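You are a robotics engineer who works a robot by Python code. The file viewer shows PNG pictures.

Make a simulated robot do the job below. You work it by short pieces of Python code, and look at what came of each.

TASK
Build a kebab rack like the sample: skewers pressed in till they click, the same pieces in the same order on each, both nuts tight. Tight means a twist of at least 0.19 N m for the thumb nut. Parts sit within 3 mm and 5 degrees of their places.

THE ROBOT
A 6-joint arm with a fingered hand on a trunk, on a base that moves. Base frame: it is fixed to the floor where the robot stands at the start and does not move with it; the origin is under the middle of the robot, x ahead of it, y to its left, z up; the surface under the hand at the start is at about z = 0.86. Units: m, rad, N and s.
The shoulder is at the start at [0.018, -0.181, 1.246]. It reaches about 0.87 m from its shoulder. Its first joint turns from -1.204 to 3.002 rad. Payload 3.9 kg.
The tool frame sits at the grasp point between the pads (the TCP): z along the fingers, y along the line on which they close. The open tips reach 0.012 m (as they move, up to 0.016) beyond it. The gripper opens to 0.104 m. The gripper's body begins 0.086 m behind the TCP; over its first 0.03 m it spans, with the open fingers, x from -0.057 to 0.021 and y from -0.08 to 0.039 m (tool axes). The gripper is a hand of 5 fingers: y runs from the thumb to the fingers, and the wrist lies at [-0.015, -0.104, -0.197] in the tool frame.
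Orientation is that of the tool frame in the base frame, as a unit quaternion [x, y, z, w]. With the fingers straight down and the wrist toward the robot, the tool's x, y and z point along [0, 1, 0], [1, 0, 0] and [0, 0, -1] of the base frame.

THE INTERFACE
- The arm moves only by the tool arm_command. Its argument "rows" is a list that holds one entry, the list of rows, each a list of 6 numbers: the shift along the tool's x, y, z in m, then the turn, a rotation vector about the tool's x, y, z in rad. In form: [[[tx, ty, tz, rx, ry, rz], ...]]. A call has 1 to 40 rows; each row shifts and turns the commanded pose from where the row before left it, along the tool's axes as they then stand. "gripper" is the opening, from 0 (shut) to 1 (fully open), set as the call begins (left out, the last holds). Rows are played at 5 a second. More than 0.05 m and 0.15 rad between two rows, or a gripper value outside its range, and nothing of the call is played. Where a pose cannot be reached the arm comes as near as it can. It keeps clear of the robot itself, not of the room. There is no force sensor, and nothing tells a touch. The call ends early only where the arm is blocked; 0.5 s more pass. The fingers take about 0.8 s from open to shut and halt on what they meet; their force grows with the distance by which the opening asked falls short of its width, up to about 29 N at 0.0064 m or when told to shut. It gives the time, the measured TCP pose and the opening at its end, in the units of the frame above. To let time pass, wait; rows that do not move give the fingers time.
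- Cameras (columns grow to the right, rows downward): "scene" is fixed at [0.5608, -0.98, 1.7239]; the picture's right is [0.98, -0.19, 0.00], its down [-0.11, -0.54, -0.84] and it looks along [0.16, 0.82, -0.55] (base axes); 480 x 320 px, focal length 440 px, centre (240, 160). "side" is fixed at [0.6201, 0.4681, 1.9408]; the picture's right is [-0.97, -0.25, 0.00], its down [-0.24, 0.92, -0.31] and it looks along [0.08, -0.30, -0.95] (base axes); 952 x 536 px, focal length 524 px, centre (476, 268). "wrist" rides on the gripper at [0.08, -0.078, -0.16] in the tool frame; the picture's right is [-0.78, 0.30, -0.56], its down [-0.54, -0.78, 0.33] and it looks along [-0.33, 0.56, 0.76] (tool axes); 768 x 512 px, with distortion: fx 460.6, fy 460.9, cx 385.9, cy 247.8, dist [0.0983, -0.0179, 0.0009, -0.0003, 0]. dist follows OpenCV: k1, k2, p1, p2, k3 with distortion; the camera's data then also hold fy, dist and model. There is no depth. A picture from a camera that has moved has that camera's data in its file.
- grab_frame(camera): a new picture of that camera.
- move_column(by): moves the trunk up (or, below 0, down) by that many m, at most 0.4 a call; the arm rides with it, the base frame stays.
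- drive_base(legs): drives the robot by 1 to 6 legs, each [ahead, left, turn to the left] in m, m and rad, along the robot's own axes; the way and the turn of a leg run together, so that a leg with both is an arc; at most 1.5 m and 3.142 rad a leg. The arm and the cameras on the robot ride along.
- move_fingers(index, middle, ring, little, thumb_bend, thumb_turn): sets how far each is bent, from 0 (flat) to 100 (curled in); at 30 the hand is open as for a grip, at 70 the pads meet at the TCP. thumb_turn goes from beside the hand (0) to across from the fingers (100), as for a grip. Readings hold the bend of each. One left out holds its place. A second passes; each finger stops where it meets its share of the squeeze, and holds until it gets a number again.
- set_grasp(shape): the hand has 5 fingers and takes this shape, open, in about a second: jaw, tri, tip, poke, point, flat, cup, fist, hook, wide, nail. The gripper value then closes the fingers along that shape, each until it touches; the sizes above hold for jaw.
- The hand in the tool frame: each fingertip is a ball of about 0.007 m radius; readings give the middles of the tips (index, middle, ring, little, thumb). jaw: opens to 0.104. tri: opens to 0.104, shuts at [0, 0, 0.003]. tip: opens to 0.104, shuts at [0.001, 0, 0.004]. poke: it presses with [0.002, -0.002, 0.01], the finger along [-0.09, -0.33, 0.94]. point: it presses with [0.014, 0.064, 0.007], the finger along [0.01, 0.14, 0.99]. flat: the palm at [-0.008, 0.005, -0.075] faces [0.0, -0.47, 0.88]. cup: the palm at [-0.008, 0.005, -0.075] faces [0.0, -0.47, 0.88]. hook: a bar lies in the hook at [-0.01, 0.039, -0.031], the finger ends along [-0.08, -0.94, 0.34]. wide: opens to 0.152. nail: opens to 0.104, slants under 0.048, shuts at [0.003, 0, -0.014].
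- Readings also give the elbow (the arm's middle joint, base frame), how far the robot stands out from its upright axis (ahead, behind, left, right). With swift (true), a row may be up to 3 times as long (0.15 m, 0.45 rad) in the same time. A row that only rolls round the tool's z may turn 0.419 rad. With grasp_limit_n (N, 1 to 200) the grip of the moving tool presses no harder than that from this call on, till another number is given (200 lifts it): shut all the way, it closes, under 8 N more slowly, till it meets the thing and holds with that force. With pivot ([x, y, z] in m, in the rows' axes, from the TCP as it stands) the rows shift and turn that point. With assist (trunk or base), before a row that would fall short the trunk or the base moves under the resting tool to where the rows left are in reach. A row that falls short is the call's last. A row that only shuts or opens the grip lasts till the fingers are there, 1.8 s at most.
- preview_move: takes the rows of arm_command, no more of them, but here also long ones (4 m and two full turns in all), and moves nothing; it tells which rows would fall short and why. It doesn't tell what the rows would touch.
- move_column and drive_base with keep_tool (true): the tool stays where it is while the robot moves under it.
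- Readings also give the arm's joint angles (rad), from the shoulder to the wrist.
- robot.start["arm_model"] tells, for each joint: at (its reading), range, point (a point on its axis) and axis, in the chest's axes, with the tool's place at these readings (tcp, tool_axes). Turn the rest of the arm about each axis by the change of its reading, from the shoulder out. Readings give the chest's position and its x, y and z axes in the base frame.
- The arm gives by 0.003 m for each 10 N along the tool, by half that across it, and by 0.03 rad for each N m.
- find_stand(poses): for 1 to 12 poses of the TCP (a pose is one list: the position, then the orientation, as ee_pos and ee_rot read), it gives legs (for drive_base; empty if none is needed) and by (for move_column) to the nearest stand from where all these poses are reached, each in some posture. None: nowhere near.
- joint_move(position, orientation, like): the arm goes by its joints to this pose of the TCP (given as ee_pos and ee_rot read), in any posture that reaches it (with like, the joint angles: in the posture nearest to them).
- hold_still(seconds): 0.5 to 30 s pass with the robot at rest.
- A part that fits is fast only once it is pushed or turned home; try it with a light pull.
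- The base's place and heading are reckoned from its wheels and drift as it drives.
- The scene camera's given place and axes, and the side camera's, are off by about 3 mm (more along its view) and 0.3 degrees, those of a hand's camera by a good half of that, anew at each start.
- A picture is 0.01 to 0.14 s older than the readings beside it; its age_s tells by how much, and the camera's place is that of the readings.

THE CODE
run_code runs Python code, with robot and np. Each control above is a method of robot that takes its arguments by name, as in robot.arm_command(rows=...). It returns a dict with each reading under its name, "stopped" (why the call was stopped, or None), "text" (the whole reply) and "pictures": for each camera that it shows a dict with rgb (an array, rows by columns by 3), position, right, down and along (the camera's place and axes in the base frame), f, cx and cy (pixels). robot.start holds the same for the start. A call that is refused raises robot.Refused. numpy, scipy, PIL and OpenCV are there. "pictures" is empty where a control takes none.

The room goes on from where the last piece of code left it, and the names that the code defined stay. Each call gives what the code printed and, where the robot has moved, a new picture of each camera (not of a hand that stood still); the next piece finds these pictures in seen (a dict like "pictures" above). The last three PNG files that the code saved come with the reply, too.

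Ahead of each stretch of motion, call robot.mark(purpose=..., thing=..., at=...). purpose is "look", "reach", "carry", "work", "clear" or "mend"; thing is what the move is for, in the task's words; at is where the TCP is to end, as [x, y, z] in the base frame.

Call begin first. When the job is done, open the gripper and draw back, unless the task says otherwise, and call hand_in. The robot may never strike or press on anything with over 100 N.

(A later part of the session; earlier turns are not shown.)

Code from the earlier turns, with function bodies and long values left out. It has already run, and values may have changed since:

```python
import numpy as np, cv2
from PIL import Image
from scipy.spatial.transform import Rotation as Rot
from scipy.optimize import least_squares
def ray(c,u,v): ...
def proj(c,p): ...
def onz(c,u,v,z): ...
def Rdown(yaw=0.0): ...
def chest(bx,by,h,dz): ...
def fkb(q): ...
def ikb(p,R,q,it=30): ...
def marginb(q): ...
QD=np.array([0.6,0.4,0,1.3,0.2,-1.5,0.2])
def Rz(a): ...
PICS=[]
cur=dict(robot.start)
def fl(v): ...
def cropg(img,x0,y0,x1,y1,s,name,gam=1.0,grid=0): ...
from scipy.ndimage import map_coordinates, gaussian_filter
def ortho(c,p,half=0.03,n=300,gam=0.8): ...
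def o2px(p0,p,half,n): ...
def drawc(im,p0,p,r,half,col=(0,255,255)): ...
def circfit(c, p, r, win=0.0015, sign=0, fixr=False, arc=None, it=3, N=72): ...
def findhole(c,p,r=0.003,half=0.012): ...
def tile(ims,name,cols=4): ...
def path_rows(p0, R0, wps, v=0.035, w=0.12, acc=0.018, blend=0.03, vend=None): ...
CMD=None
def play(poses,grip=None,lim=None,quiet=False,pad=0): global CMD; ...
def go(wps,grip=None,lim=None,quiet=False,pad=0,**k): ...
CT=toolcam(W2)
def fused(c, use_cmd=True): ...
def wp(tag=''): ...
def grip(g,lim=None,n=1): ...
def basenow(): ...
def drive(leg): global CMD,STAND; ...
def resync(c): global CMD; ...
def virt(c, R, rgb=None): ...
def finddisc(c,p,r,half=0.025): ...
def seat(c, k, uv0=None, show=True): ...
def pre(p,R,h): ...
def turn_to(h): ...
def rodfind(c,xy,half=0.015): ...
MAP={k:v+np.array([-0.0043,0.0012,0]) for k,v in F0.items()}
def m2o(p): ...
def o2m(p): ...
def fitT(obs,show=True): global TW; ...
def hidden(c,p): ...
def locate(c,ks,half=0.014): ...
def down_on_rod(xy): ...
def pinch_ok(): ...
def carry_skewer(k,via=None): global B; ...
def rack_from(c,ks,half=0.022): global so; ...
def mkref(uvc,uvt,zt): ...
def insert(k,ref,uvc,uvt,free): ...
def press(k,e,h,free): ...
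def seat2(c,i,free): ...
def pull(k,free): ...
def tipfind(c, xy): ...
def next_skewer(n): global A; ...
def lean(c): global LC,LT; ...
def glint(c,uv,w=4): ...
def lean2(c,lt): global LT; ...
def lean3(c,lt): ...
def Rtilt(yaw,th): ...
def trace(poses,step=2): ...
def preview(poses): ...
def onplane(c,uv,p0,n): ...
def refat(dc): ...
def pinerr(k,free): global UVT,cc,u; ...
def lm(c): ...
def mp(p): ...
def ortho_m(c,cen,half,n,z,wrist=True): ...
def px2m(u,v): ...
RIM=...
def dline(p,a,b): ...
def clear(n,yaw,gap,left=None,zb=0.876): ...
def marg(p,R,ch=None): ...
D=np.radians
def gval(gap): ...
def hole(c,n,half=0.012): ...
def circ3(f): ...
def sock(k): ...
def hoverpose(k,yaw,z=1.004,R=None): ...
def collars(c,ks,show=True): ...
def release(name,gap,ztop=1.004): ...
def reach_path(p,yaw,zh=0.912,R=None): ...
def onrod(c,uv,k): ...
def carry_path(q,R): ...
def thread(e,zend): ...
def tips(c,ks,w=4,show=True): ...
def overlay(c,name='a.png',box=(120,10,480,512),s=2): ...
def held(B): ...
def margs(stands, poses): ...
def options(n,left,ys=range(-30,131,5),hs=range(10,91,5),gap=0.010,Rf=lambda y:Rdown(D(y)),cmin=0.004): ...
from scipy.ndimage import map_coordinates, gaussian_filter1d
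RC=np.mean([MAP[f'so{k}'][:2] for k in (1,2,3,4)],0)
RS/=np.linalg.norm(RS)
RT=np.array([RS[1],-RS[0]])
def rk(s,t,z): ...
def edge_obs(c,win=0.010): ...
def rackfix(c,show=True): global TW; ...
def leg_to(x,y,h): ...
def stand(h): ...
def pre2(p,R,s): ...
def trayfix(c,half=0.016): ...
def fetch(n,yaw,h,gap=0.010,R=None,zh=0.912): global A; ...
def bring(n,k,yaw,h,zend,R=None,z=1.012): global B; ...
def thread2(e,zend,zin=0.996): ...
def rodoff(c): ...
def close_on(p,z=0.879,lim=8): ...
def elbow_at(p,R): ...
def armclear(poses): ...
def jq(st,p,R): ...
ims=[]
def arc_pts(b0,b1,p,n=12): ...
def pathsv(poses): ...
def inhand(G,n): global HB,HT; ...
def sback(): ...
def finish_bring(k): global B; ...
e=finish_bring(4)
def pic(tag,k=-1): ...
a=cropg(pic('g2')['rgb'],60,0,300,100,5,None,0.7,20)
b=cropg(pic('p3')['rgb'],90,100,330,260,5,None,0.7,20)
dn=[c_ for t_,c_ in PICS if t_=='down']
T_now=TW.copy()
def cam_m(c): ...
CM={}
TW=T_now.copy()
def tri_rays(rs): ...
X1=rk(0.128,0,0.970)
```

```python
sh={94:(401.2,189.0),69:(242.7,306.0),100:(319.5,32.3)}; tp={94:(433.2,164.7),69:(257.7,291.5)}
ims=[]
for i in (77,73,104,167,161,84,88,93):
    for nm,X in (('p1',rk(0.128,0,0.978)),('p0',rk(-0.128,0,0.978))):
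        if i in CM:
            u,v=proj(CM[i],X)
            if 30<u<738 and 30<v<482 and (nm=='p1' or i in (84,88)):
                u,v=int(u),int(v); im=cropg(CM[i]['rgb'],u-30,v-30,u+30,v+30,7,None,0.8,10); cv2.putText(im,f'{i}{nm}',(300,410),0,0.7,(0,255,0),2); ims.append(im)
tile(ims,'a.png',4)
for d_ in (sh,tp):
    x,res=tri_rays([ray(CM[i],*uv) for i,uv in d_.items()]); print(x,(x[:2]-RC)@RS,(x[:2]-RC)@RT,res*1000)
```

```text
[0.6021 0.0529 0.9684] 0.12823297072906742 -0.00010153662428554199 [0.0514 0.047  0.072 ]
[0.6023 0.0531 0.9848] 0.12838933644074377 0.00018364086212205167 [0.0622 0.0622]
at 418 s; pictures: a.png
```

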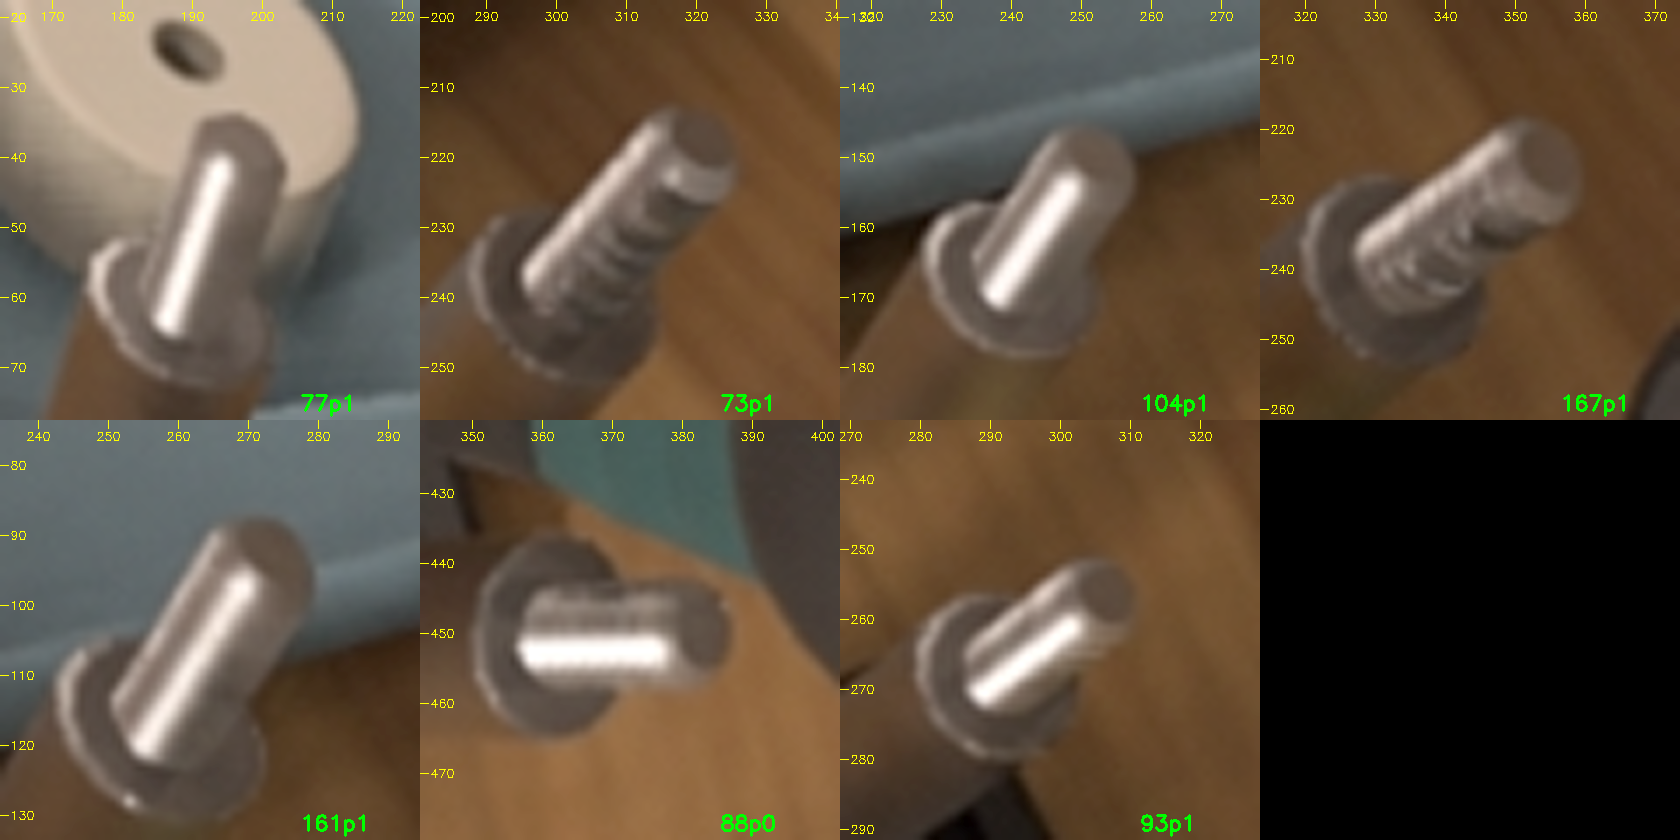

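```python
for uv,z in (((361.3,450.5),0.9684),((383,449.7),0.9848)):
    x=onz(CM[88],*uv,z); print('post0',(x[:2]-RC)@RS,(x[:2]-RC)@RT)
x=onz(CM[88],370,442.3,0.975);y=onz(CM[88],370,457.6,0.975); print('stud dia',np.linalg.norm(x-y)*1000)
x=onz(CM[88],361,436.3,0.9684);y=onz(CM[88],362,464.8,0.9684); print('post dia',np.linalg.norm(x-y)*1000)
# bar: hole spacing gives the depth scale in each picture
for tag in ('g2','p3','p2','r2','g3','y3','w2'):
    c_=pic(tag); ob={}
    i_=[i for i,(t_,cc_) in enumerate(PICS) if t_==tag][-1]
    for k in range(6):
        g=MAP[f'h{k}']+[0,0.003,0]; r0=0.0047 if 0<k<5 else 0.0034
        if hidden(c_,g): continue
        p_,r_,e_=findhole(c_,g,r0,0.016)
        if e_<0.15 and abs(r_-r0)<0.0005: ob[k]=(p_,r_)
    S_=[-0.128,-0.084,-0.028,0.028,0.084,0.128]; ks=sorted(ob)
    if len(ks)>1:
        L=np.linalg.norm(ob[ks[-1]][0]-ob[ks[0]][0]); L0=S_[ks[-1]]-S_[ks[0]]; hz=c_['position'][2]
        print(tag,ks,'len',round(L*1000,2),L0,'z',round(hz-(hz-0.8787)*L0/L,4),'r',[round(ob[k][1]*1000,2) for k in ks],[round(np.linalg.norm(ob[k][0]-ob[ks[0]][0])*1000*L0/L,2) for k in ks])
c_=pic('g2'); t_=onz(c_,140,37.2,0.8787); o,d=ray(c_,140.5,45.0); n_=RS*0+np.array([-np.sin(D(7.4)),np.cos(D(7.4))]); tt=((t_-o)[:2]@n_)/(d[:2]@n_); print('thickness',0.8787-(o+d*tt)[2])
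c_=pic('p3'); a_,b_=onz(c_,105,196.5,0.8787),onz(c_,147,239,0.8787); print('width',np.linalg.norm(a_-b_),'end to hole',np.linalg.norm((a_+b_)/2-onz(c_,157,199.8,0.8787)))
```

```text
post0 -0.12795973379506365 -0.0003243015355689462
post0 -0.12807574931689295 0.00046446346880689795
stud dia 5.909405304864546
post dia 11.286690642920584
g2 [1, 2, 3] len 111.4 0.112 z 0.8777 r [np.float64(4.77), np.float64(4.68), np.float64(4.65)] [np.float64(0.0), np.float64(55.97), np.float64(112.0)]
p3 [0, 1, 2, 3, 4, 5] len 254.65 0.256 z 0.8777 r [np.float64(3.69), np.float64(4.71), np.float64(4.65), np.float64(4.61), np.float64(4.62), np.float64(3.44)] [np.float64(0.0), np.float64(44.01), np.float64(100.1), np.float64(156.11), np.float64(212.07), np.float64(256.0)]
p2 [2, 3, 4, 5] len 155.56 0.156 z 0.8782 r [np.float64(4.78), np.float64(4.71), np.float64(4.7), np.float64(3.58)] [np.float64(0.0), np.float64(56.06), np.float64(112.1), np.float64(156.0)]
r2 [2, 3, 4, 5] len 156.57 0.156 z 0.8794 r [np.float64(4.7), np.float64(4.69), np.float64(4.75), np.float64(3.61)] [np.float64(0.0), np.float64(55.93), np.float64(112.03), np.float64(156.0)]
g3 [1, 2] len 56.36 0.05600000000000001 z 0.8799 r [np.float64(4.7), np.float64(4.64)] [np.float64(0.0), np.float64(56.0)]
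y3 [4, 5] len 43.99 0.044 z 0.8787 r [np.float64(4.78), np.float64(3.66)] [np.float64(0.0), np.float64(44.0)]
w2 [4, 5] len 44.08 0.044 z 0.879 r [np.float64(4.75), np.float64(3.64)] [np.float64(0.0), np.float64(44.0)]
thickness 0.004993374614110979
width 0.02166206305422476 end to hole 0.014032096808164859
at 418 s; pictures: none, as the robot has not moved
```

```python
BC=(MAP['h0']+MAP['h5'])/2; bd=(MAP['h5']-MAP['h0'])[:2]; BANG=np.degrees(np.arctan2(bd[1],bd[0])); print(BC,BANG,[dline(BC[:2],*r) for r in RIM])
MAP['post1']=rk(0.1282,0,0.9848); MAP['post0']=rk(-0.128,0,0.9848); RANG=np.degrees(np.arctan2(RT[1],RT[0])); print(RANG)
hs=list(range(35,80,5))
for bxy in [(0.118,0.23),(0.08,0.23),(0.04,0.23)]:
    print('pick',bxy,np.round(margs([(*bxy,D(h_),0.06) for h_ in hs],[(np.r_[BC[:2],z],Rdown(D(BANG+90))) for z in(0.879,0.95,1.015)]).min(1),2),hs)
hs=list(range(-15,45,5))
for bxy in [(0.118,0.23),(0.05,0.23),(0.0,0.2),(-0.05,0.2),(-0.1,0.18)]:
    print('lay',bxy,np.round(margs([(*bxy,D(h_),0.06) for h_ in hs],[(np.r_[RC,z],Rdown(D(RANG))) for z in(0.974,1.015)]).min(1),2),hs)
def yawrange(st,xy,z,thr=0.13):
    c_,A_=chest(*st); c_=c_+Rz(st[2])@np.array([-0.007,0,0.002]); P=(A_.T@(np.r_[xy,z]-c_))[None]; y0=np.degrees(st[2])+5
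    q0,ok,sv=ikb(P,(A_.T@Rdown(D(y0)))[None],QD[None].astype(float),25)
    if not ok[0] or min(marginb(q0)[0],sv[0]*6)<thr: return None
    out=[]
    for sg in(-1,1):
        q=q0;y=y0
        while abs(y-y0)<300:
            q2,ok,sv=ikb(P,(A_.T@Rdown(D(y+sg*5)))[None],q,6)
            if not ok[0] or min(marginb(q2)[0],sv[0]*6)<thr: break
            q=q2;y+=sg*5
        out.append(round(y))
    return out
for k in('post0','post1'):
    for bxy in [(0.118,0.23),(0.118,0.1),(0.05,0.2),(0.118,0.0)]:
        print(k,bxy,{h_:yawrange((*bxy,D(h_),0.06),MAP[k][:2],0.988) for h_ in(-25,-15,-5,5,15,25)})
```

```text
[0.7794 0.4255 0.8787] 7.027671297909762 [np.float64(0.20455475981974536), np.float64(0.20460408951554987), np.float64(0.028836480903410122), np.float64(0.29794835730694996)]
3.6315450029313703
pick (0.118, 0.23) [0.   0.   0.21 0.32 0.39 0.42 0.33 0.04 0.  ] [35, 40, 45, 50, 55, 60, 65, 70, 75]
pick (0.08, 0.23) [0.   0.   0.   0.   0.05 0.22 0.28 0.24 0.  ] [35, 40, 45, 50, 55, 60, 65, 70, 75]
pick (0.04, 0.23) [0.   0.   0.   0.   0.   0.   0.   0.   0.08] [35, 40, 45, 50, 55, 60, 65, 70, 75]
lay (0.118, 0.23) [0.31 0.31 0.31 0.35 0.42 0.23 0.   0.   0.   0.   0.   0.  ] [-15, -10, -5, 0, 5, 10, 15, 20, 25, 30, 35, 40]
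lay (0.05, 0.23) [0.29 0.4  0.42 0.42 0.44 0.51 0.33 0.   0.   0.   0.   0.  ] [-15, -10, -5, 0, 5, 10, 15, 20, 25, 30, 35, 40]
lay (0.0, 0.2) [0.22 0.32 0.42 0.49 0.47 0.48 0.53 0.4  0.   0.   0.   0.  ] [-15, -10, -5, 0, 5, 10, 15, 20, 25, 30, 35, 40]
lay (-0.05, 0.2) [0.23 0.31 0.41 0.51 0.58 0.56 0.56 0.56 0.39 0.   0.   0.  ] [-15, -10, -5, 0, 5, 10, 15, 20, 25, 30, 35, 40]
lay (-0.1, 0.18) [0.   0.   0.19 0.36 0.47 0.54 0.59 0.6  0.54 0.42 0.13 0.  ] [-15, -10, -5, 0, 5, 10, 15, 20, 25, 30, 35, 40]
post0 (0.118, 0.23) {-25: [-115, 50], -15: [-130, 70], -5: [-100, 70], 5: [-80, 80], 15: None, 25: None}
post0 (0.118, 0.1) {-25: None, -15: [-30, 60], -5: [-90, 65], 5: [-70, 80], 15: None, 25: None}
post0 (0.05, 0.2) {-25: [-55, 30], -15: [-100, 45], -5: [-115, 60], 5: [-105, 75], 15: [-80, 85], 25: None}
post0 (0.118, 0.0) {-25: None, -15: None, -5: [-5, 55], 5: [-75, 75], 15: [-50, 100], 25: None}
post1 (0.118, 0.23) {-25: None, -15: None, -5: None, 5: [-25, 70], 15: [-55, 100], 25: None}
post1 (0.118, 0.1) {-25: None, -15: None, -5: None, 5: None, 15: [20, 70], 25: [-25, 105]}
post1 (0.05, 0.2) {-25: None, -15: None, -5: None, 5: [-25, 75], 15: [-65, 90], 25: [-40, 105]}
post1 (0.118, 0.0) {-25: None, -15: None, -5: None, 5: None, 15: None, 25: None}
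at 418 s; pictures: none, as the robot has not moved
```

```python
c=release('red piece',0.042,1.016); cropg(c['rgb'],180,200,480,512,2,'a.png',0.7,20)
robot.mark(purpose='reach',thing='top bar',at=fl(np.r_[m2o(BC)[:2],0.879]))
drive(leg_to(*stand(D(56)))); A=resync(wp('turned'))
def barfix(c,half=0.016):
    obs={}
    for k in range(6):
        g=m2o(MAP[f'h{k}']); r0=0.0047 if 0<k<5 else 0.0036
        if hidden(c,g): continue
        p,rr,e=findhole(c,g,r0,half)
        if e<0.15 and abs(rr-r0)<0.0004: obs[f'h{k}']=p
    if obs: fitT(obs)
    return obs
for k,s_ in enumerate([-0.128,-0.084,-0.028,0.028,0.084,0.128]): MAP[f'h{k}']=np.r_[BC[:2]+bd/np.linalg.norm(bd)*s_,0.8787]
obs=barfix(A)
R=Rdown(D(BANG+90)+TW[2]); q=np.r_[m2o(BC)[:2],0.908]-R@np.array([0,0.0,0])
poses=path_rows(*CMD,[(np.r_[q[:2],0.95],R),(q,R)],v=0.04,acc=0.012,blend=0.04)
m=pathsv(poses+[(np.r_[q[:2],0.879],R)]); print(m); assert min(m)>0.14
play(poses,grip=gval(0.030)); A=wp('bar'); obs=barfix(A); print(cur['fingertips'])
```

```text
t=420.2 n=6 pos [0.6094 0.0255 1.018 ] err mm [-3.5 -2.1  2. ] rot mrad [-2. -2.  3.] w 0.041 marg 0.8
t 422.9 base [0.1245 0.238  0.977 ] pos [0.885  0.3105 1.0167] err [-6.3 -2.5  0.7] rot [ 1. -3.  4.]
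TW [ 1.3  3.9 21.7] {'h3': [-0.1, -0.1], 'h4': [0.0, 0.0], 'h5': [0.1, 0.1]}
[0.38, 0.39, 0.41, 0.43, 0.45, 0.47, 0.48, 0.48, 0.47, 0.45, 0.44, 0.4]
t=426.4 n=11 pos [0.776  0.4444 0.9075] err mm [-0.4 -0.8 -0.5] rot mrad [-6. -0. -0.] w 0.0316 marg 0.53
TW [ 4.1  1.2 23.2] {'h0': [0.1, -0.3], 'h1': [-0.0, -0.1], 'h2': [-0.2, -0.0], 'h5': [0.2, 0.4]}
[[0.0092, 0.0216, 0.0044], [-0.0092, 0.0219, 0.0029], [-0.0256, -0.0072, -0.0541], [-0.0366, -0.0087, -0.0618], [-0.0001, -0.023, 0.003]]
at 426 s; pictures: scene, wrist, side, a.png
```

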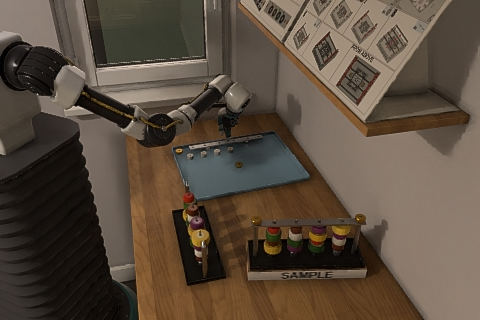

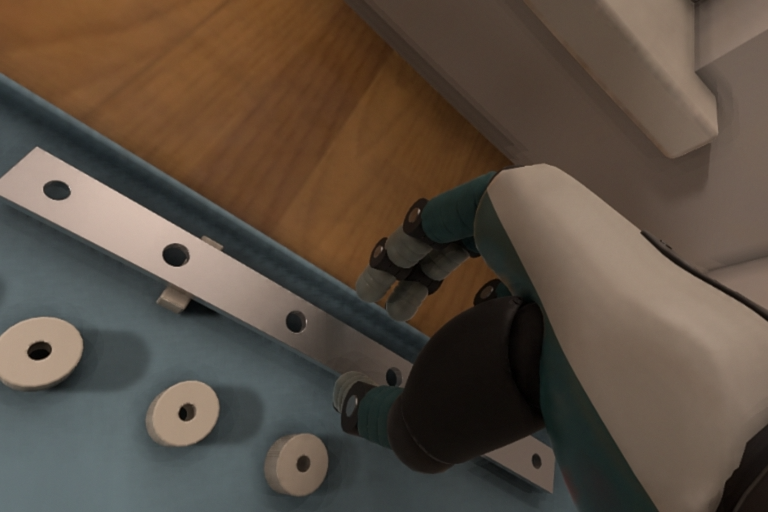

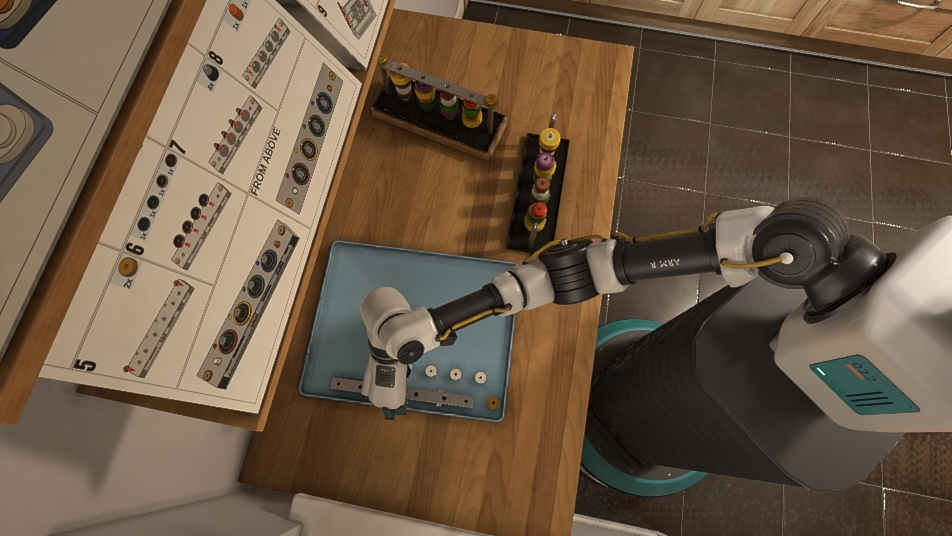

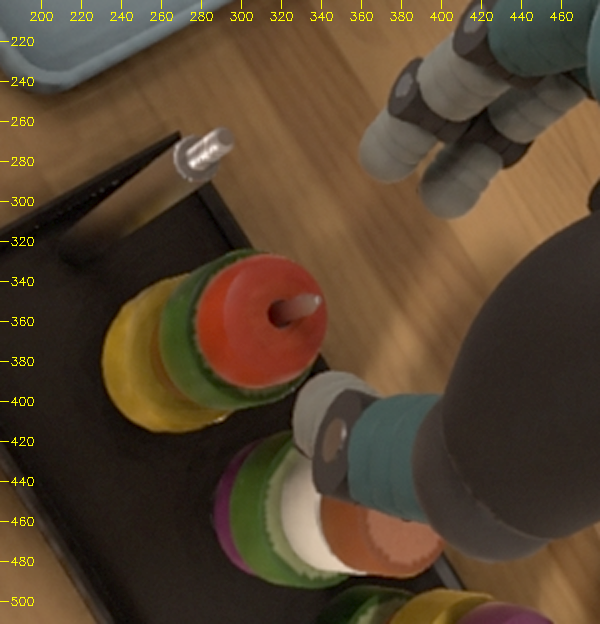

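```python
pe,Re=A['ee']
for k,p in obs.items(): print(k,np.round(Re.T@(p-pe)*1000,2))
print('len',np.linalg.norm(obs['h5']-obs['h0']),pe,CMD[0])
cen=m2o(np.r_[BC[:2]+[-0.04,0.005],0.8755]); im=ortho(A,cen,0.04,800,0.6)
for off,col in ((0.011,(0,255,255)),(0.027,(255,255,0)),(0.031,(255,128,0))):
    nb=np.array([-np.sin(D(BANG)),np.cos(D(BANG)),0]); a_,b_=[o2px(cen,m2o(MAP[k]+nb*off),0.04,800) for k in('h1','h3')]; cv2.line(im,a_,b_,col,1,cv2.LINE_AA,4)
Image.fromarray(im).save('a.png')
```

```text
h0 [125.04  -1.75  29.14]
h1 [81.17 -1.48 29.14]
h2 [25.32 -1.23 29.15]
h5 [-131.13   -0.52   29.17]
len 0.25617548851834954 [0.7759 0.4444 0.9079] [0.7764 0.4452 0.908 ]
at 426 s; pictures: a.png
```

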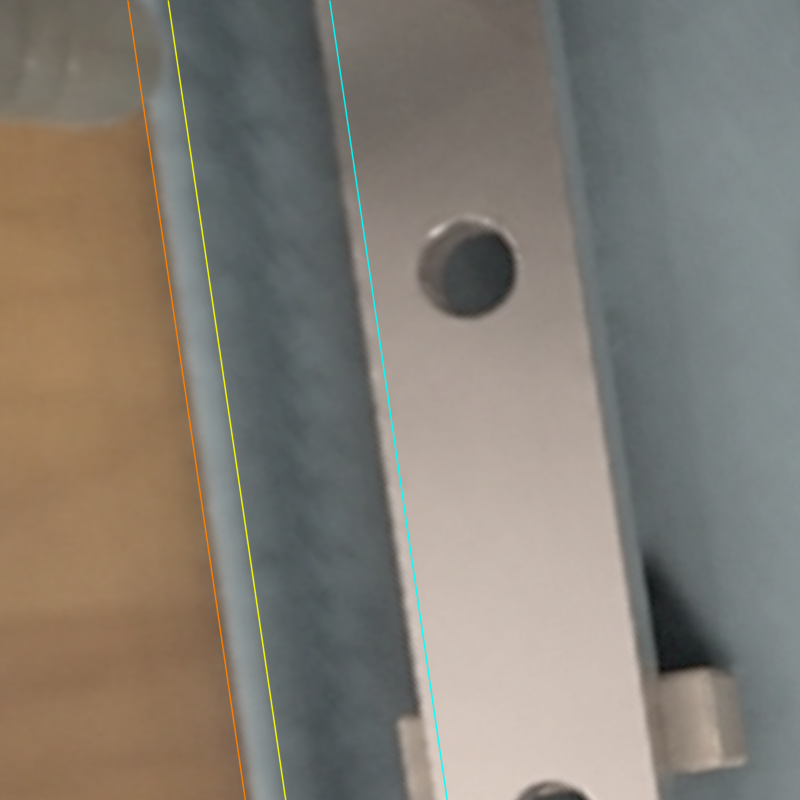

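```python
R=Rot.from_rotvec([0,0,0.002]).as_matrix()@CMD[1]
q=CMD[0]+Re@np.array([-0.0034,-0.0017,0])*[1,1,0]; q[2]=CMD[0][2]-0.0283
go([(np.r_[q[:2],0.897],R),(q,R)],v=0.009,acc=0.005,blend=0.004)
A=wp('bar_low'); print(cur['fingertips'])
S6=[0.128,0.084,0.028]
def barpose(c,z0=0.001,y0=-0.001,x0=0.0):
    # holes h0..h2 in the tool frame
    ct=dict(CT); ct['rgb']=c['rgb']; Rf=np.diag([1.,-1,-1]); v=virt(CT,Rf,c['rgb']); out=[]
    for k,s_ in enumerate(S6):
        p,rr,e=findhole(v,Rf@np.array([s_+x0,y0,z0]),0.0047 if k else 0.0036,0.011); out.append((Rf@p,rr,e))
    return out
for p,rr,e in barpose(A): print(np.round(p*1000,2),round(rr*1000,2),round(e,2))
```

```text
t=427.9 n=5 pos [0.7802 0.4429 0.8812] err mm [ 0.2 -1.1  1.5] rot mrad [ 0. -2. -6.] w 0.0312 marg 0.6
[[0.0092, 0.0216, 0.0044], [-0.0088, 0.0209, 0.0033], [-0.0256, -0.0072, -0.0541], [-0.0366, -0.0087, -0.0618], [-0.0001, -0.023, 0.003]]
[128.79  -0.14   1.  ] 3.8 0.03
[85.16  0.13  1.  ] 4.86 0.03
[29.66  0.4   1.  ] 4.8 0.06
at 428 s; pictures: scene, wrist, side
```

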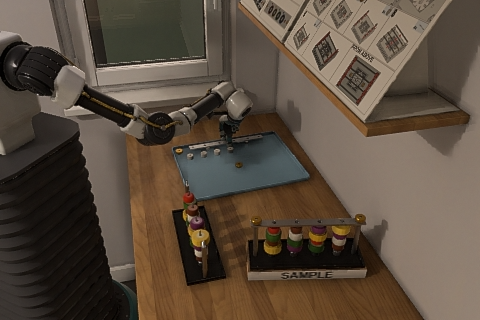

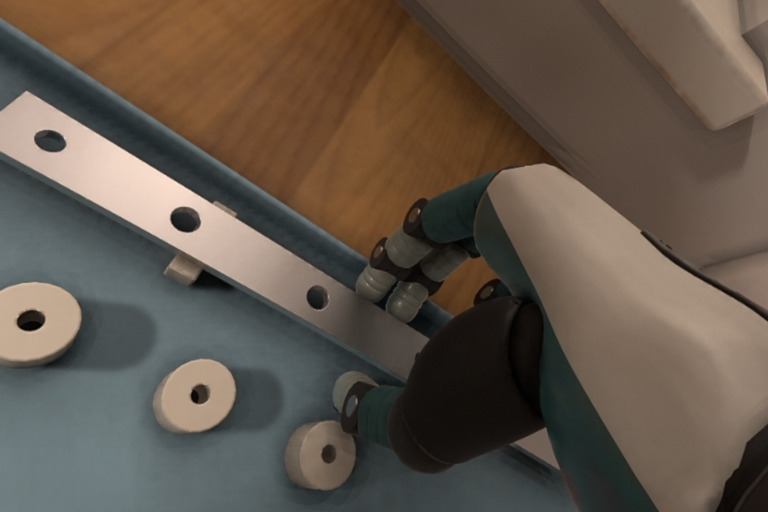

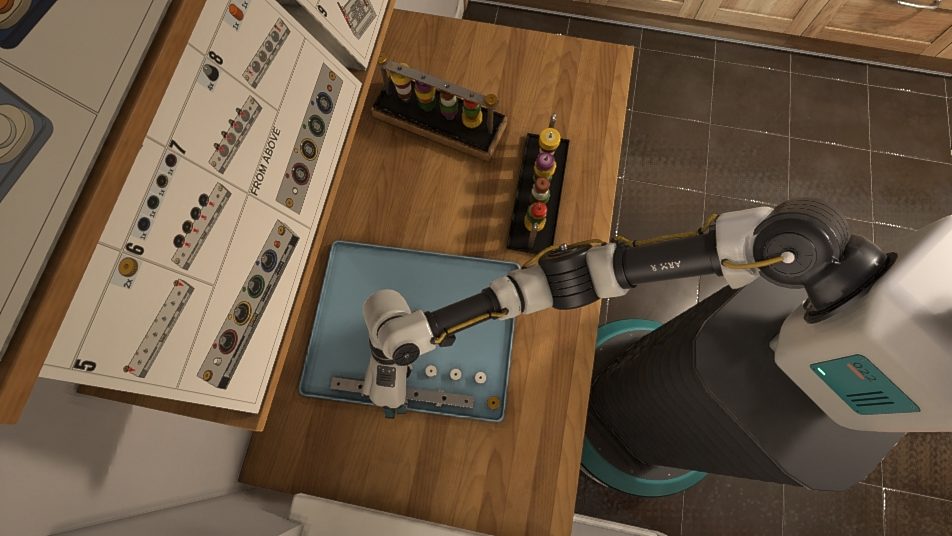

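```python
play([(CMD[0]-[0,0,0.0018],CMD[1])])
grip(0,14); G=wp('bar_grasp')
def barfit(c,z0=0.001,y0=-0.002,show=True):
    o=barpose(c,z0,y0); L=np.linalg.norm(o[0][0]-o[2][0]); z=(z0-CT['position'][2])*0.1/L+CT['position'][2]
    o=barpose(c,z,y0)
    if show: print('top z',round(z*1000,2),[(np.round(p[:2]*1000,2).tolist(),round(rr*1000,2),round(e,2)) for p,rr,e in o])
    return o
o=barfit(G); print(cur['fingertips'])
cropg(G['rgb'],280,230,580,490,3,'a.png',0.7,20);
```

```text
t=428.6 n=1 pos [0.7804 0.4428 0.8807] err mm [ 0.4 -1.2  2.8] rot mrad [ 2. -4. -2.] w 0.031 marg 0.65
t 430.4 w 0.0229 [62.0, 62.0, 98.0, 99.0, 63.0, 100.0] [0.0081, 0.018, 0.0032] [-0.0088, 0.0181, 0.0031] [-0.0005, -0.0142, 0.0022] err [-0.8 -2.3  0.3]
top z 0.19 [([129.4, -0.37], np.float64(3.84), 0.04), ([85.39, -0.14], np.float64(4.91), 0.02), ([29.4, 0.12], np.float64(4.84), 0.06)]
[[0.0081, 0.018, 0.0032], [-0.0088, 0.0181, 0.0031], [-0.0235, -0.0066, -0.06], [-0.0364, -0.0081, -0.0659], [-0.0005, -0.0142, 0.0022]]
at 430 s; pictures: scene, wrist, side, a.png
```

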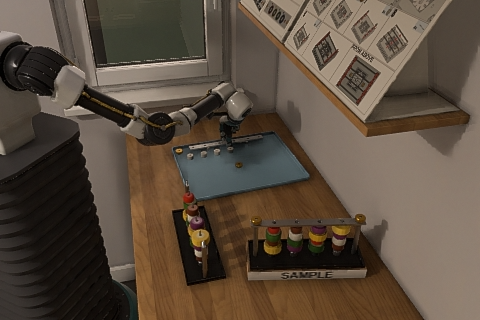

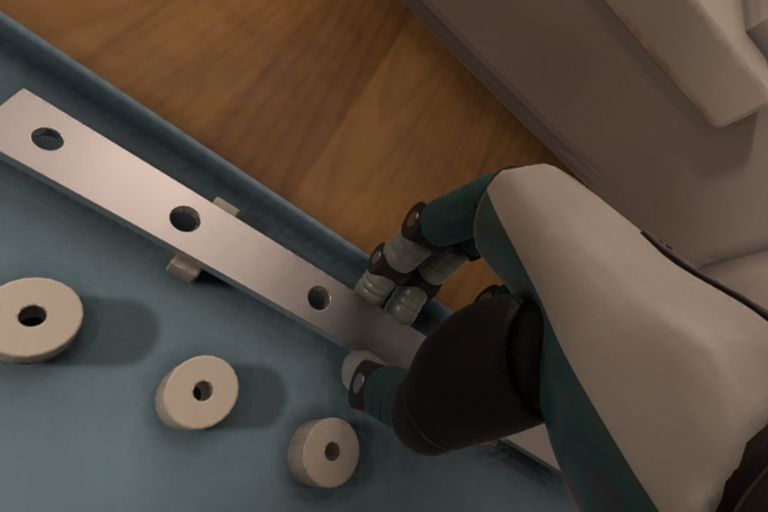

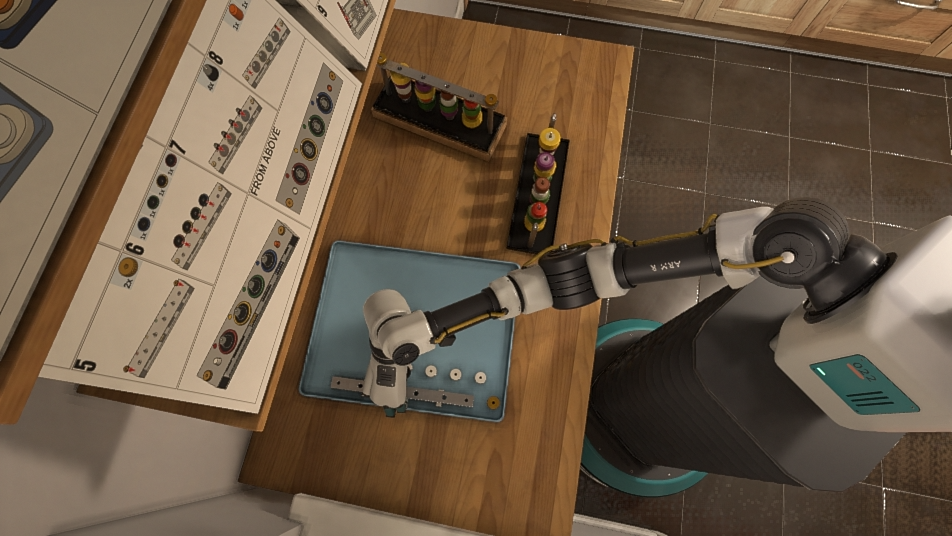

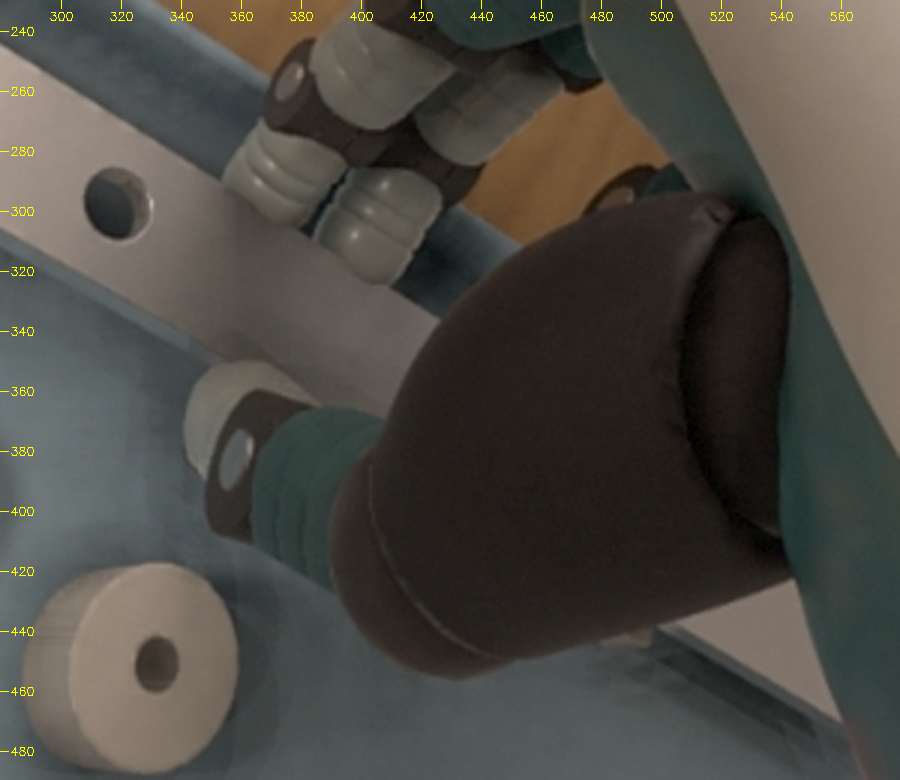

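```python
SL=np.array([0.05,0.22,D(11)])
def smap(S): return np.r_[m2o(np.r_[S[:2],0])[:2],S[2]+TW[2]]
R=Rdown(D(RANG)+TW[2]); q=np.r_[m2o(np.r_[RC,0])[:2],1.014]-R@np.array([0.0014,0.0003,0]); s=smap(SL); p_,R_=pre2(q,R,s); p0=CMD[0]
poses=path_rows(*CMD,[(p0+[0,0,0.045],CMD[1]),(p_,R_)],v=0.025,w=0.08,acc=0.006,blend=0.025); m=pathsv(poses); print(p_,m)
for sg in(1,-1):
    E=np.array([p+R1@[sg*0.142,0,0] for p,R1 in poses]); P,_=arc_pts(basenow(),s,E[-1]); print('end',sg,'ymax',E[:,1].max().round(3),np.round(P[::2,:2],3).tolist(),'to sample nut',np.linalg.norm(P[:,:2]-m2o(MAP['snutA'])[:2],axis=1).min().round(3))
assert min(m)>0.2
robot.mark(purpose='carry',thing='top bar',at=fl(np.r_[q[:2],0.974]))
play(poses); G=wp('bar_up'); o=barfit(G); print(cur['fingertips'])
```

```text
[0.7302 0.4241 1.014 ] [0.4, 0.41, 0.44, 0.49, 0.53, 0.56, 0.57, 0.58, 0.58, 0.57, 0.55, 0.54, 0.52, 0.51, 0.5, 0.5]
end 1 ymax 0.518 [[0.624, 0.518], [0.646, 0.439], [0.657, 0.359], [0.658, 0.277], [0.646, 0.196], [0.624, 0.117]] to sample nut 0.29
end -1 ymax 0.465 [[0.837, 0.33], [0.831, 0.224], [0.811, 0.12], [0.777, 0.019], [0.729, -0.076], [0.668, -0.163]] to sample nut 0.08
t=434.8 n=16 pos [0.729  0.4231 1.0135] err mm [-1.2 -1.  -0.5] rot mrad [-3. -1.  3.] w 0.0199 marg 0.52
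top z -10.84 [([125.53, -5.9], np.float64(3.57), 0.02), ([84.62, -5.91], np.float64(4.51), 0.03), ([21.36, 1.37], np.float64(2.99), 0.17)]
[[0.0081, 0.018, 0.0032], [-0.0089, 0.0174, 0.0028], [-0.0253, -0.004, -0.0659], [-0.0371, -0.0046, -0.0706], [-0.0007, -0.0141, 0.0031]]
at 435 s; pictures: scene, wrist, side
```

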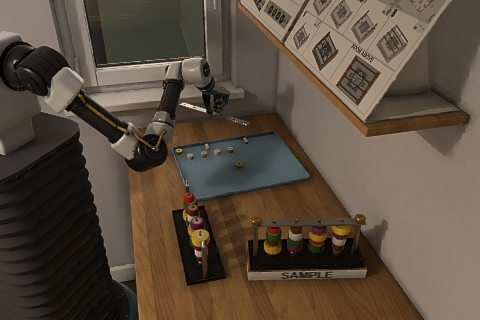

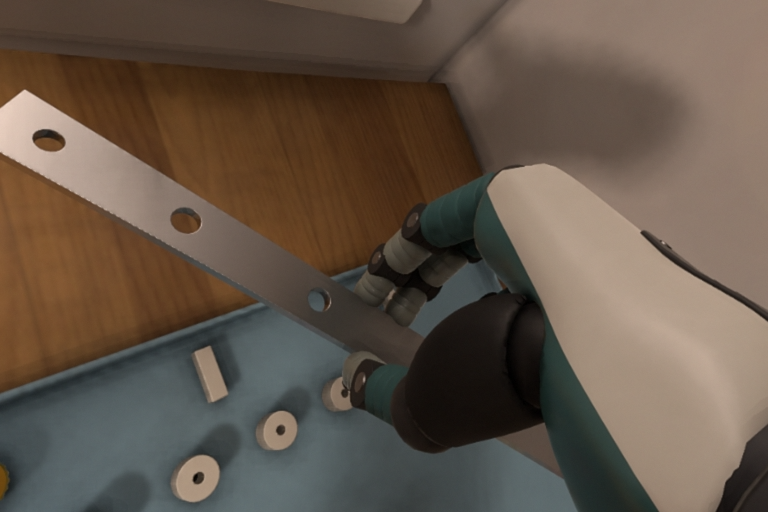

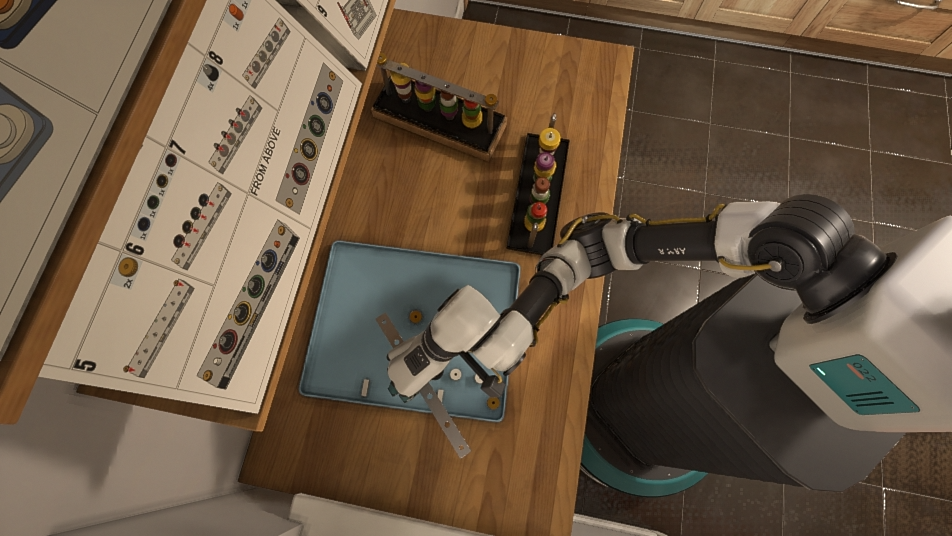

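```python
drive(leg_to(*s)); B=resync(wp('bar_hover')); print(cur['fingertips'])
try: rackfix(B)
except AssertionError: print('outline weak')
im=cropg(B['rgb'],0,60,600,512,2,None,0.7,20); Image.fromarray(im).save('a.png')
```

```text
t 437.4 base [0.0477 0.2202 0.205 ] pos [ 0.6181 -0.0669  1.0141] err [6.5 2.  0.1] rot [-4. -2.  7.]
[[0.0081, 0.018, 0.0032], [-0.0083, 0.0182, 0.003], [-0.0253, -0.004, -0.0659], [-0.0371, -0.0046, -0.0706], [-0.0004, -0.0144, 0.0014]]
rack TW [-5.3 -8.9 42. ] inliers {'far': 6, 'near': 7, 'end1': 1} of 50
outline weak
at 437 s; pictures: scene, wrist, side, a.png
```

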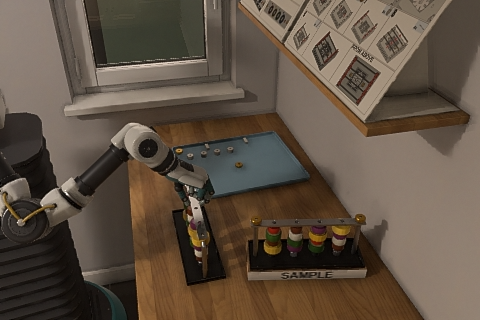

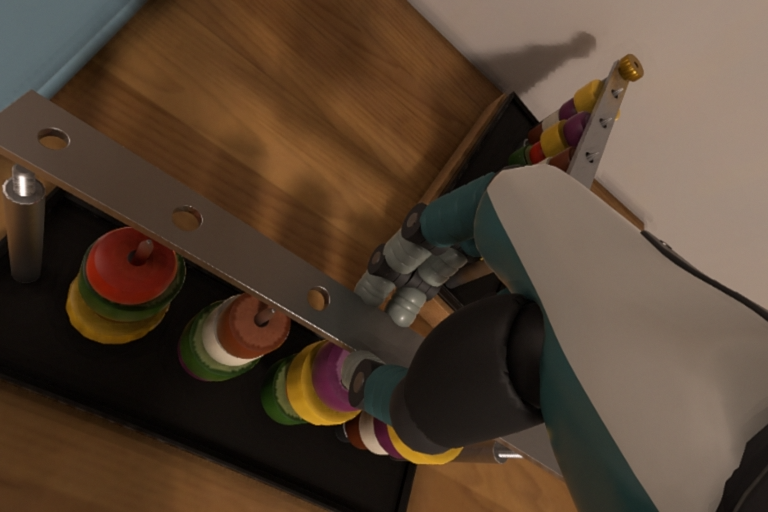

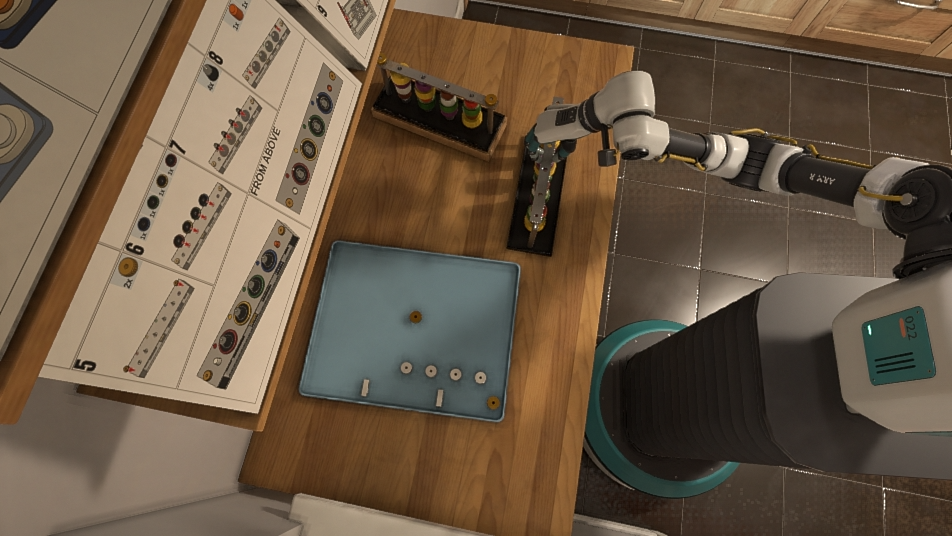

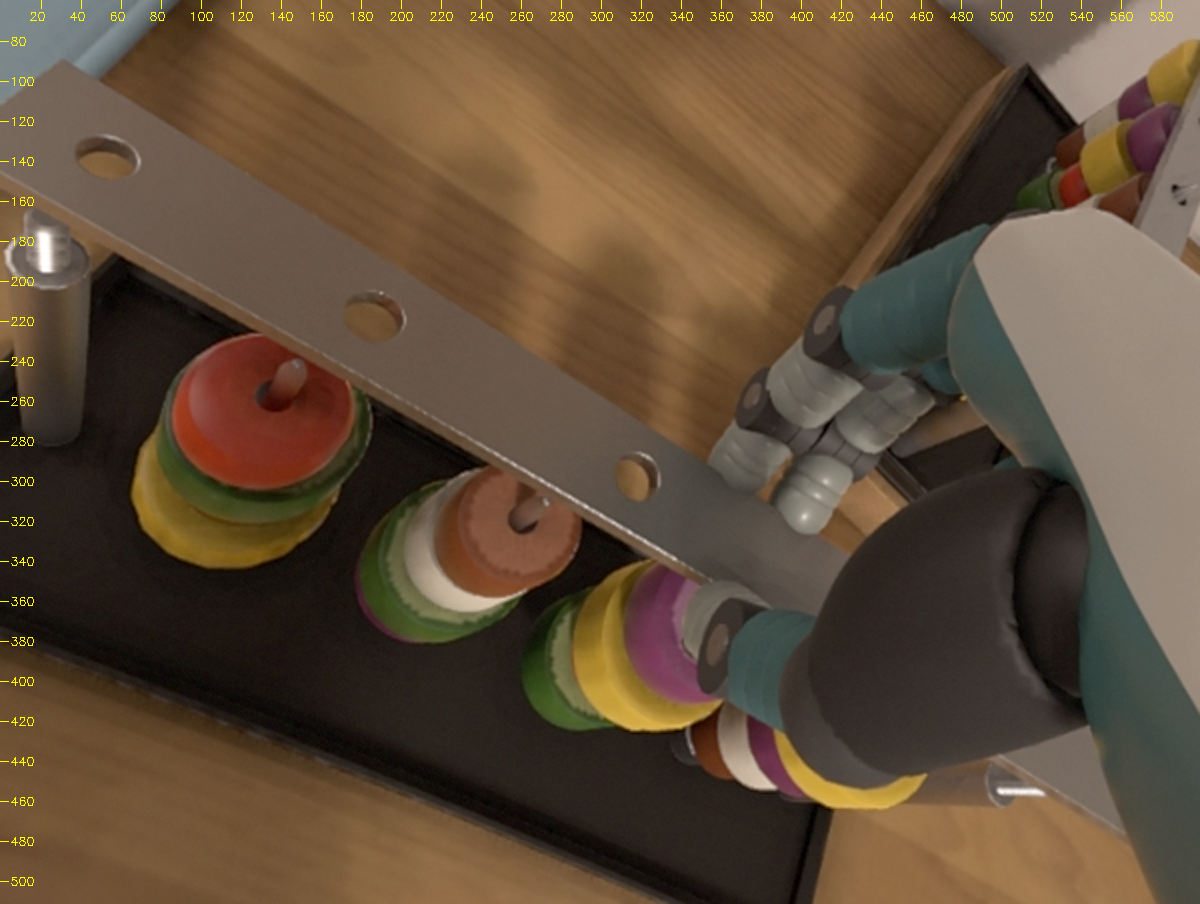

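```python
def curves_fit(rgb,curves,x0,prior=None,wins=(6,3,2),show=None,verbose=True):
    # curves: list of (name,P(n,3),T(n,3)) in the object's frame; x = [t, rotvec] of the object in the tool frame
    img=gaussian_filter(np.sqrt(rgb.astype(float)),(0.6,0.6,0)); x=np.array(x0,float)
    P=np.vstack([c_[1] for c_ in curves]); T=np.vstack([c_[2] for c_ in curves]); names=np.concatenate([[c_[0]]*len(c_[1]) for c_ in curves])
    pr=lambda x,Q:proj(CT,Q@Rot.from_rotvec(x[3:]).as_matrix().T+x[:3])
    for win in wins:
        uv=pr(x,P); t=pr(x,P+T*1e-4)-uv; t/=np.linalg.norm(t,axis=1,keepdims=True); n=np.c_[-t[:,1],t[:,0]]
        w=np.arange(-win-1,win+1.01,0.25); S=uv[:,None]+w[None,:,None]*n[:,None]
        I=np.stack([np.mean([map_coordinates(img[...,k],[S[...,1]+a*t[:,None,1],S[...,0]+a*t[:,None,0]],order=1) for a in(-1,0,1)],0) for k in range(3)],-1)
        g=np.linalg.norm(np.gradient(I,axis=1),axis=2)*4; j=g[:,4:-4].argmax(1)+4; gm=g[np.arange(len(g)),j]
        ww=np.clip(g-0.6*gm[:,None],0,None)*(np.abs(np.arange(len(w))-j[:,None])<=5); d=(ww*w).sum(1)/(ww.sum(1)+1e-9)
        ok=(gm>0.25)&(uv[:,0]>4)&(uv[:,0]<763)&(uv[:,1]>4)&(uv[:,1]<507)&(j>4)&(j<len(w)-5); E=uv+n*d[:,None]
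        def f(x):
            r=((pr(x,P[ok])-E[ok])*n[ok]).sum(1)
            return np.r_[r,prior(x)] if prior else r
        s=least_squares(f,x,loss='soft_l1' if win>3 else 'cauchy',f_scale=0.35,x_scale=[1e-3]*3+[5e-3]*3); x=s.x
    r=s.fun[:ok.sum()]
    if verbose: print({nm:(int((names[ok]==nm).sum()),round(float(np.median(r[names[ok]==nm])),2),round(float(np.median(np.abs(r[names[ok]==nm]))),2)) for nm in dict.fromkeys(names) if (names[ok]==nm).any()})
    return x,pr(x,P),E[ok]
def seg(nm,a,b,n): a=np.array(a,float);b=np.array(b,float); return nm,a+np.linspace(0,1,n)[:,None]*(b-a),np.tile((b-a)/np.linalg.norm(b-a),(n,1))
def arc(nm,c_,r,a0,a1,n):
    a=np.radians(np.linspace(a0,a1,n)); return nm,np.array(c_)+r*np.c_[np.cos(a),np.sin(a),0*a],np.c_[-np.sin(a),np.cos(a),0*a]
BW=0.011;BL=0.142;RH=0.00485;RE=0.0038
def barcurves(far=True):
    cv=[seg('far',[0.020,BW,0],[0.140,BW,0],40),seg('near',[0.020,-BW,0],[0.125,-BW,0],36),seg('end',[BL,0.002,0],[BL,0.010,0],8),arc('h0',[0.128,0,0],RE,0,345,24),arc('h1',[0.084,0,0],RH,0,345,24),arc('h2',[0.028,0,0],RH,0,345,24)]
    if far: cv.append(seg('nearB',[-0.090,-BW,0.005],[-0.135,-BW,0.005],14))
    return cv
def showfit(rgb,fits,boxes,name,s=5):
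    ims=[]
    for b in boxes:
        im=cropg(rgb,*b,s,None,0.7,20)
        for uv in fits:
            for u,v in uv: cv2.circle(im,(int(((u-b[0]+.5)*s-.5)*16),int(((v-b[1]+.5)*s-.5)*16)),20,(0,255,255),-1,cv2.LINE_AA,4)
        ims.append(im)
    tile(ims,name,2)
for tag in ('bar_grasp','bar_up','bar_hover'):
    x,uv,E=curves_fit(pic(tag)['rgb'],barcurves(),[0.0014,0.0003,0.0003,0,0,-0.005],lambda x:[x[3]/0.05]); print(tag,np.round(x*1000,2))
XB=x; showfit(B['rgb'],[uv],[(0,80,130,210),(140,180,270,300),(270,250,400,370),(460,400,590,512)],'a.png')
```

```text
{np.str_('far'): (40, -0.03, 0.06), np.str_('near'): (36, -0.0, 0.04), np.str_('end'): (6, -0.15, 0.15), np.str_('h0'): (24, 0.04, 0.2), np.str_('h1'): (24, 0.02, 0.07), np.str_('h2'): (24, -0.17, 0.2), np.str_('nearB'): (9, -0.14, 0.14)}
bar_grasp [ 1.41  0.14 -0.03 20.32 -2.83 -3.1 ]
{np.str_('far'): (40, 0.03, 0.13), np.str_('near'): (36, 0.08, 0.22), np.str_('end'): (7, -0.15, 0.15), np.str_('h0'): (24, 0.02, 0.23), np.str_('h1'): (24, -0.02, 0.06), np.str_('h2'): (23, -0.23, 0.26), np.str_('nearB'): (12, 0.07, 0.08)}
bar_up [ 0.96  0.2   1.52 18.32  7.43 -5.38]
{np.str_('far'): (40, -0.03, 0.1), np.str_('near'): (33, -0.01, 0.21), np.str_('h0'): (24, -0.38, 0.38), np.str_('h1'): (24, -0.26, 0.26), np.str_('h2'): (23, -0.51, 0.51), np.str_('nearB'): (7, 0.04, 0.07)}
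bar_hover [ 1.17  0.34  1.78  4.2  -4.4   9.69]
at 437 s; pictures: a.png
```

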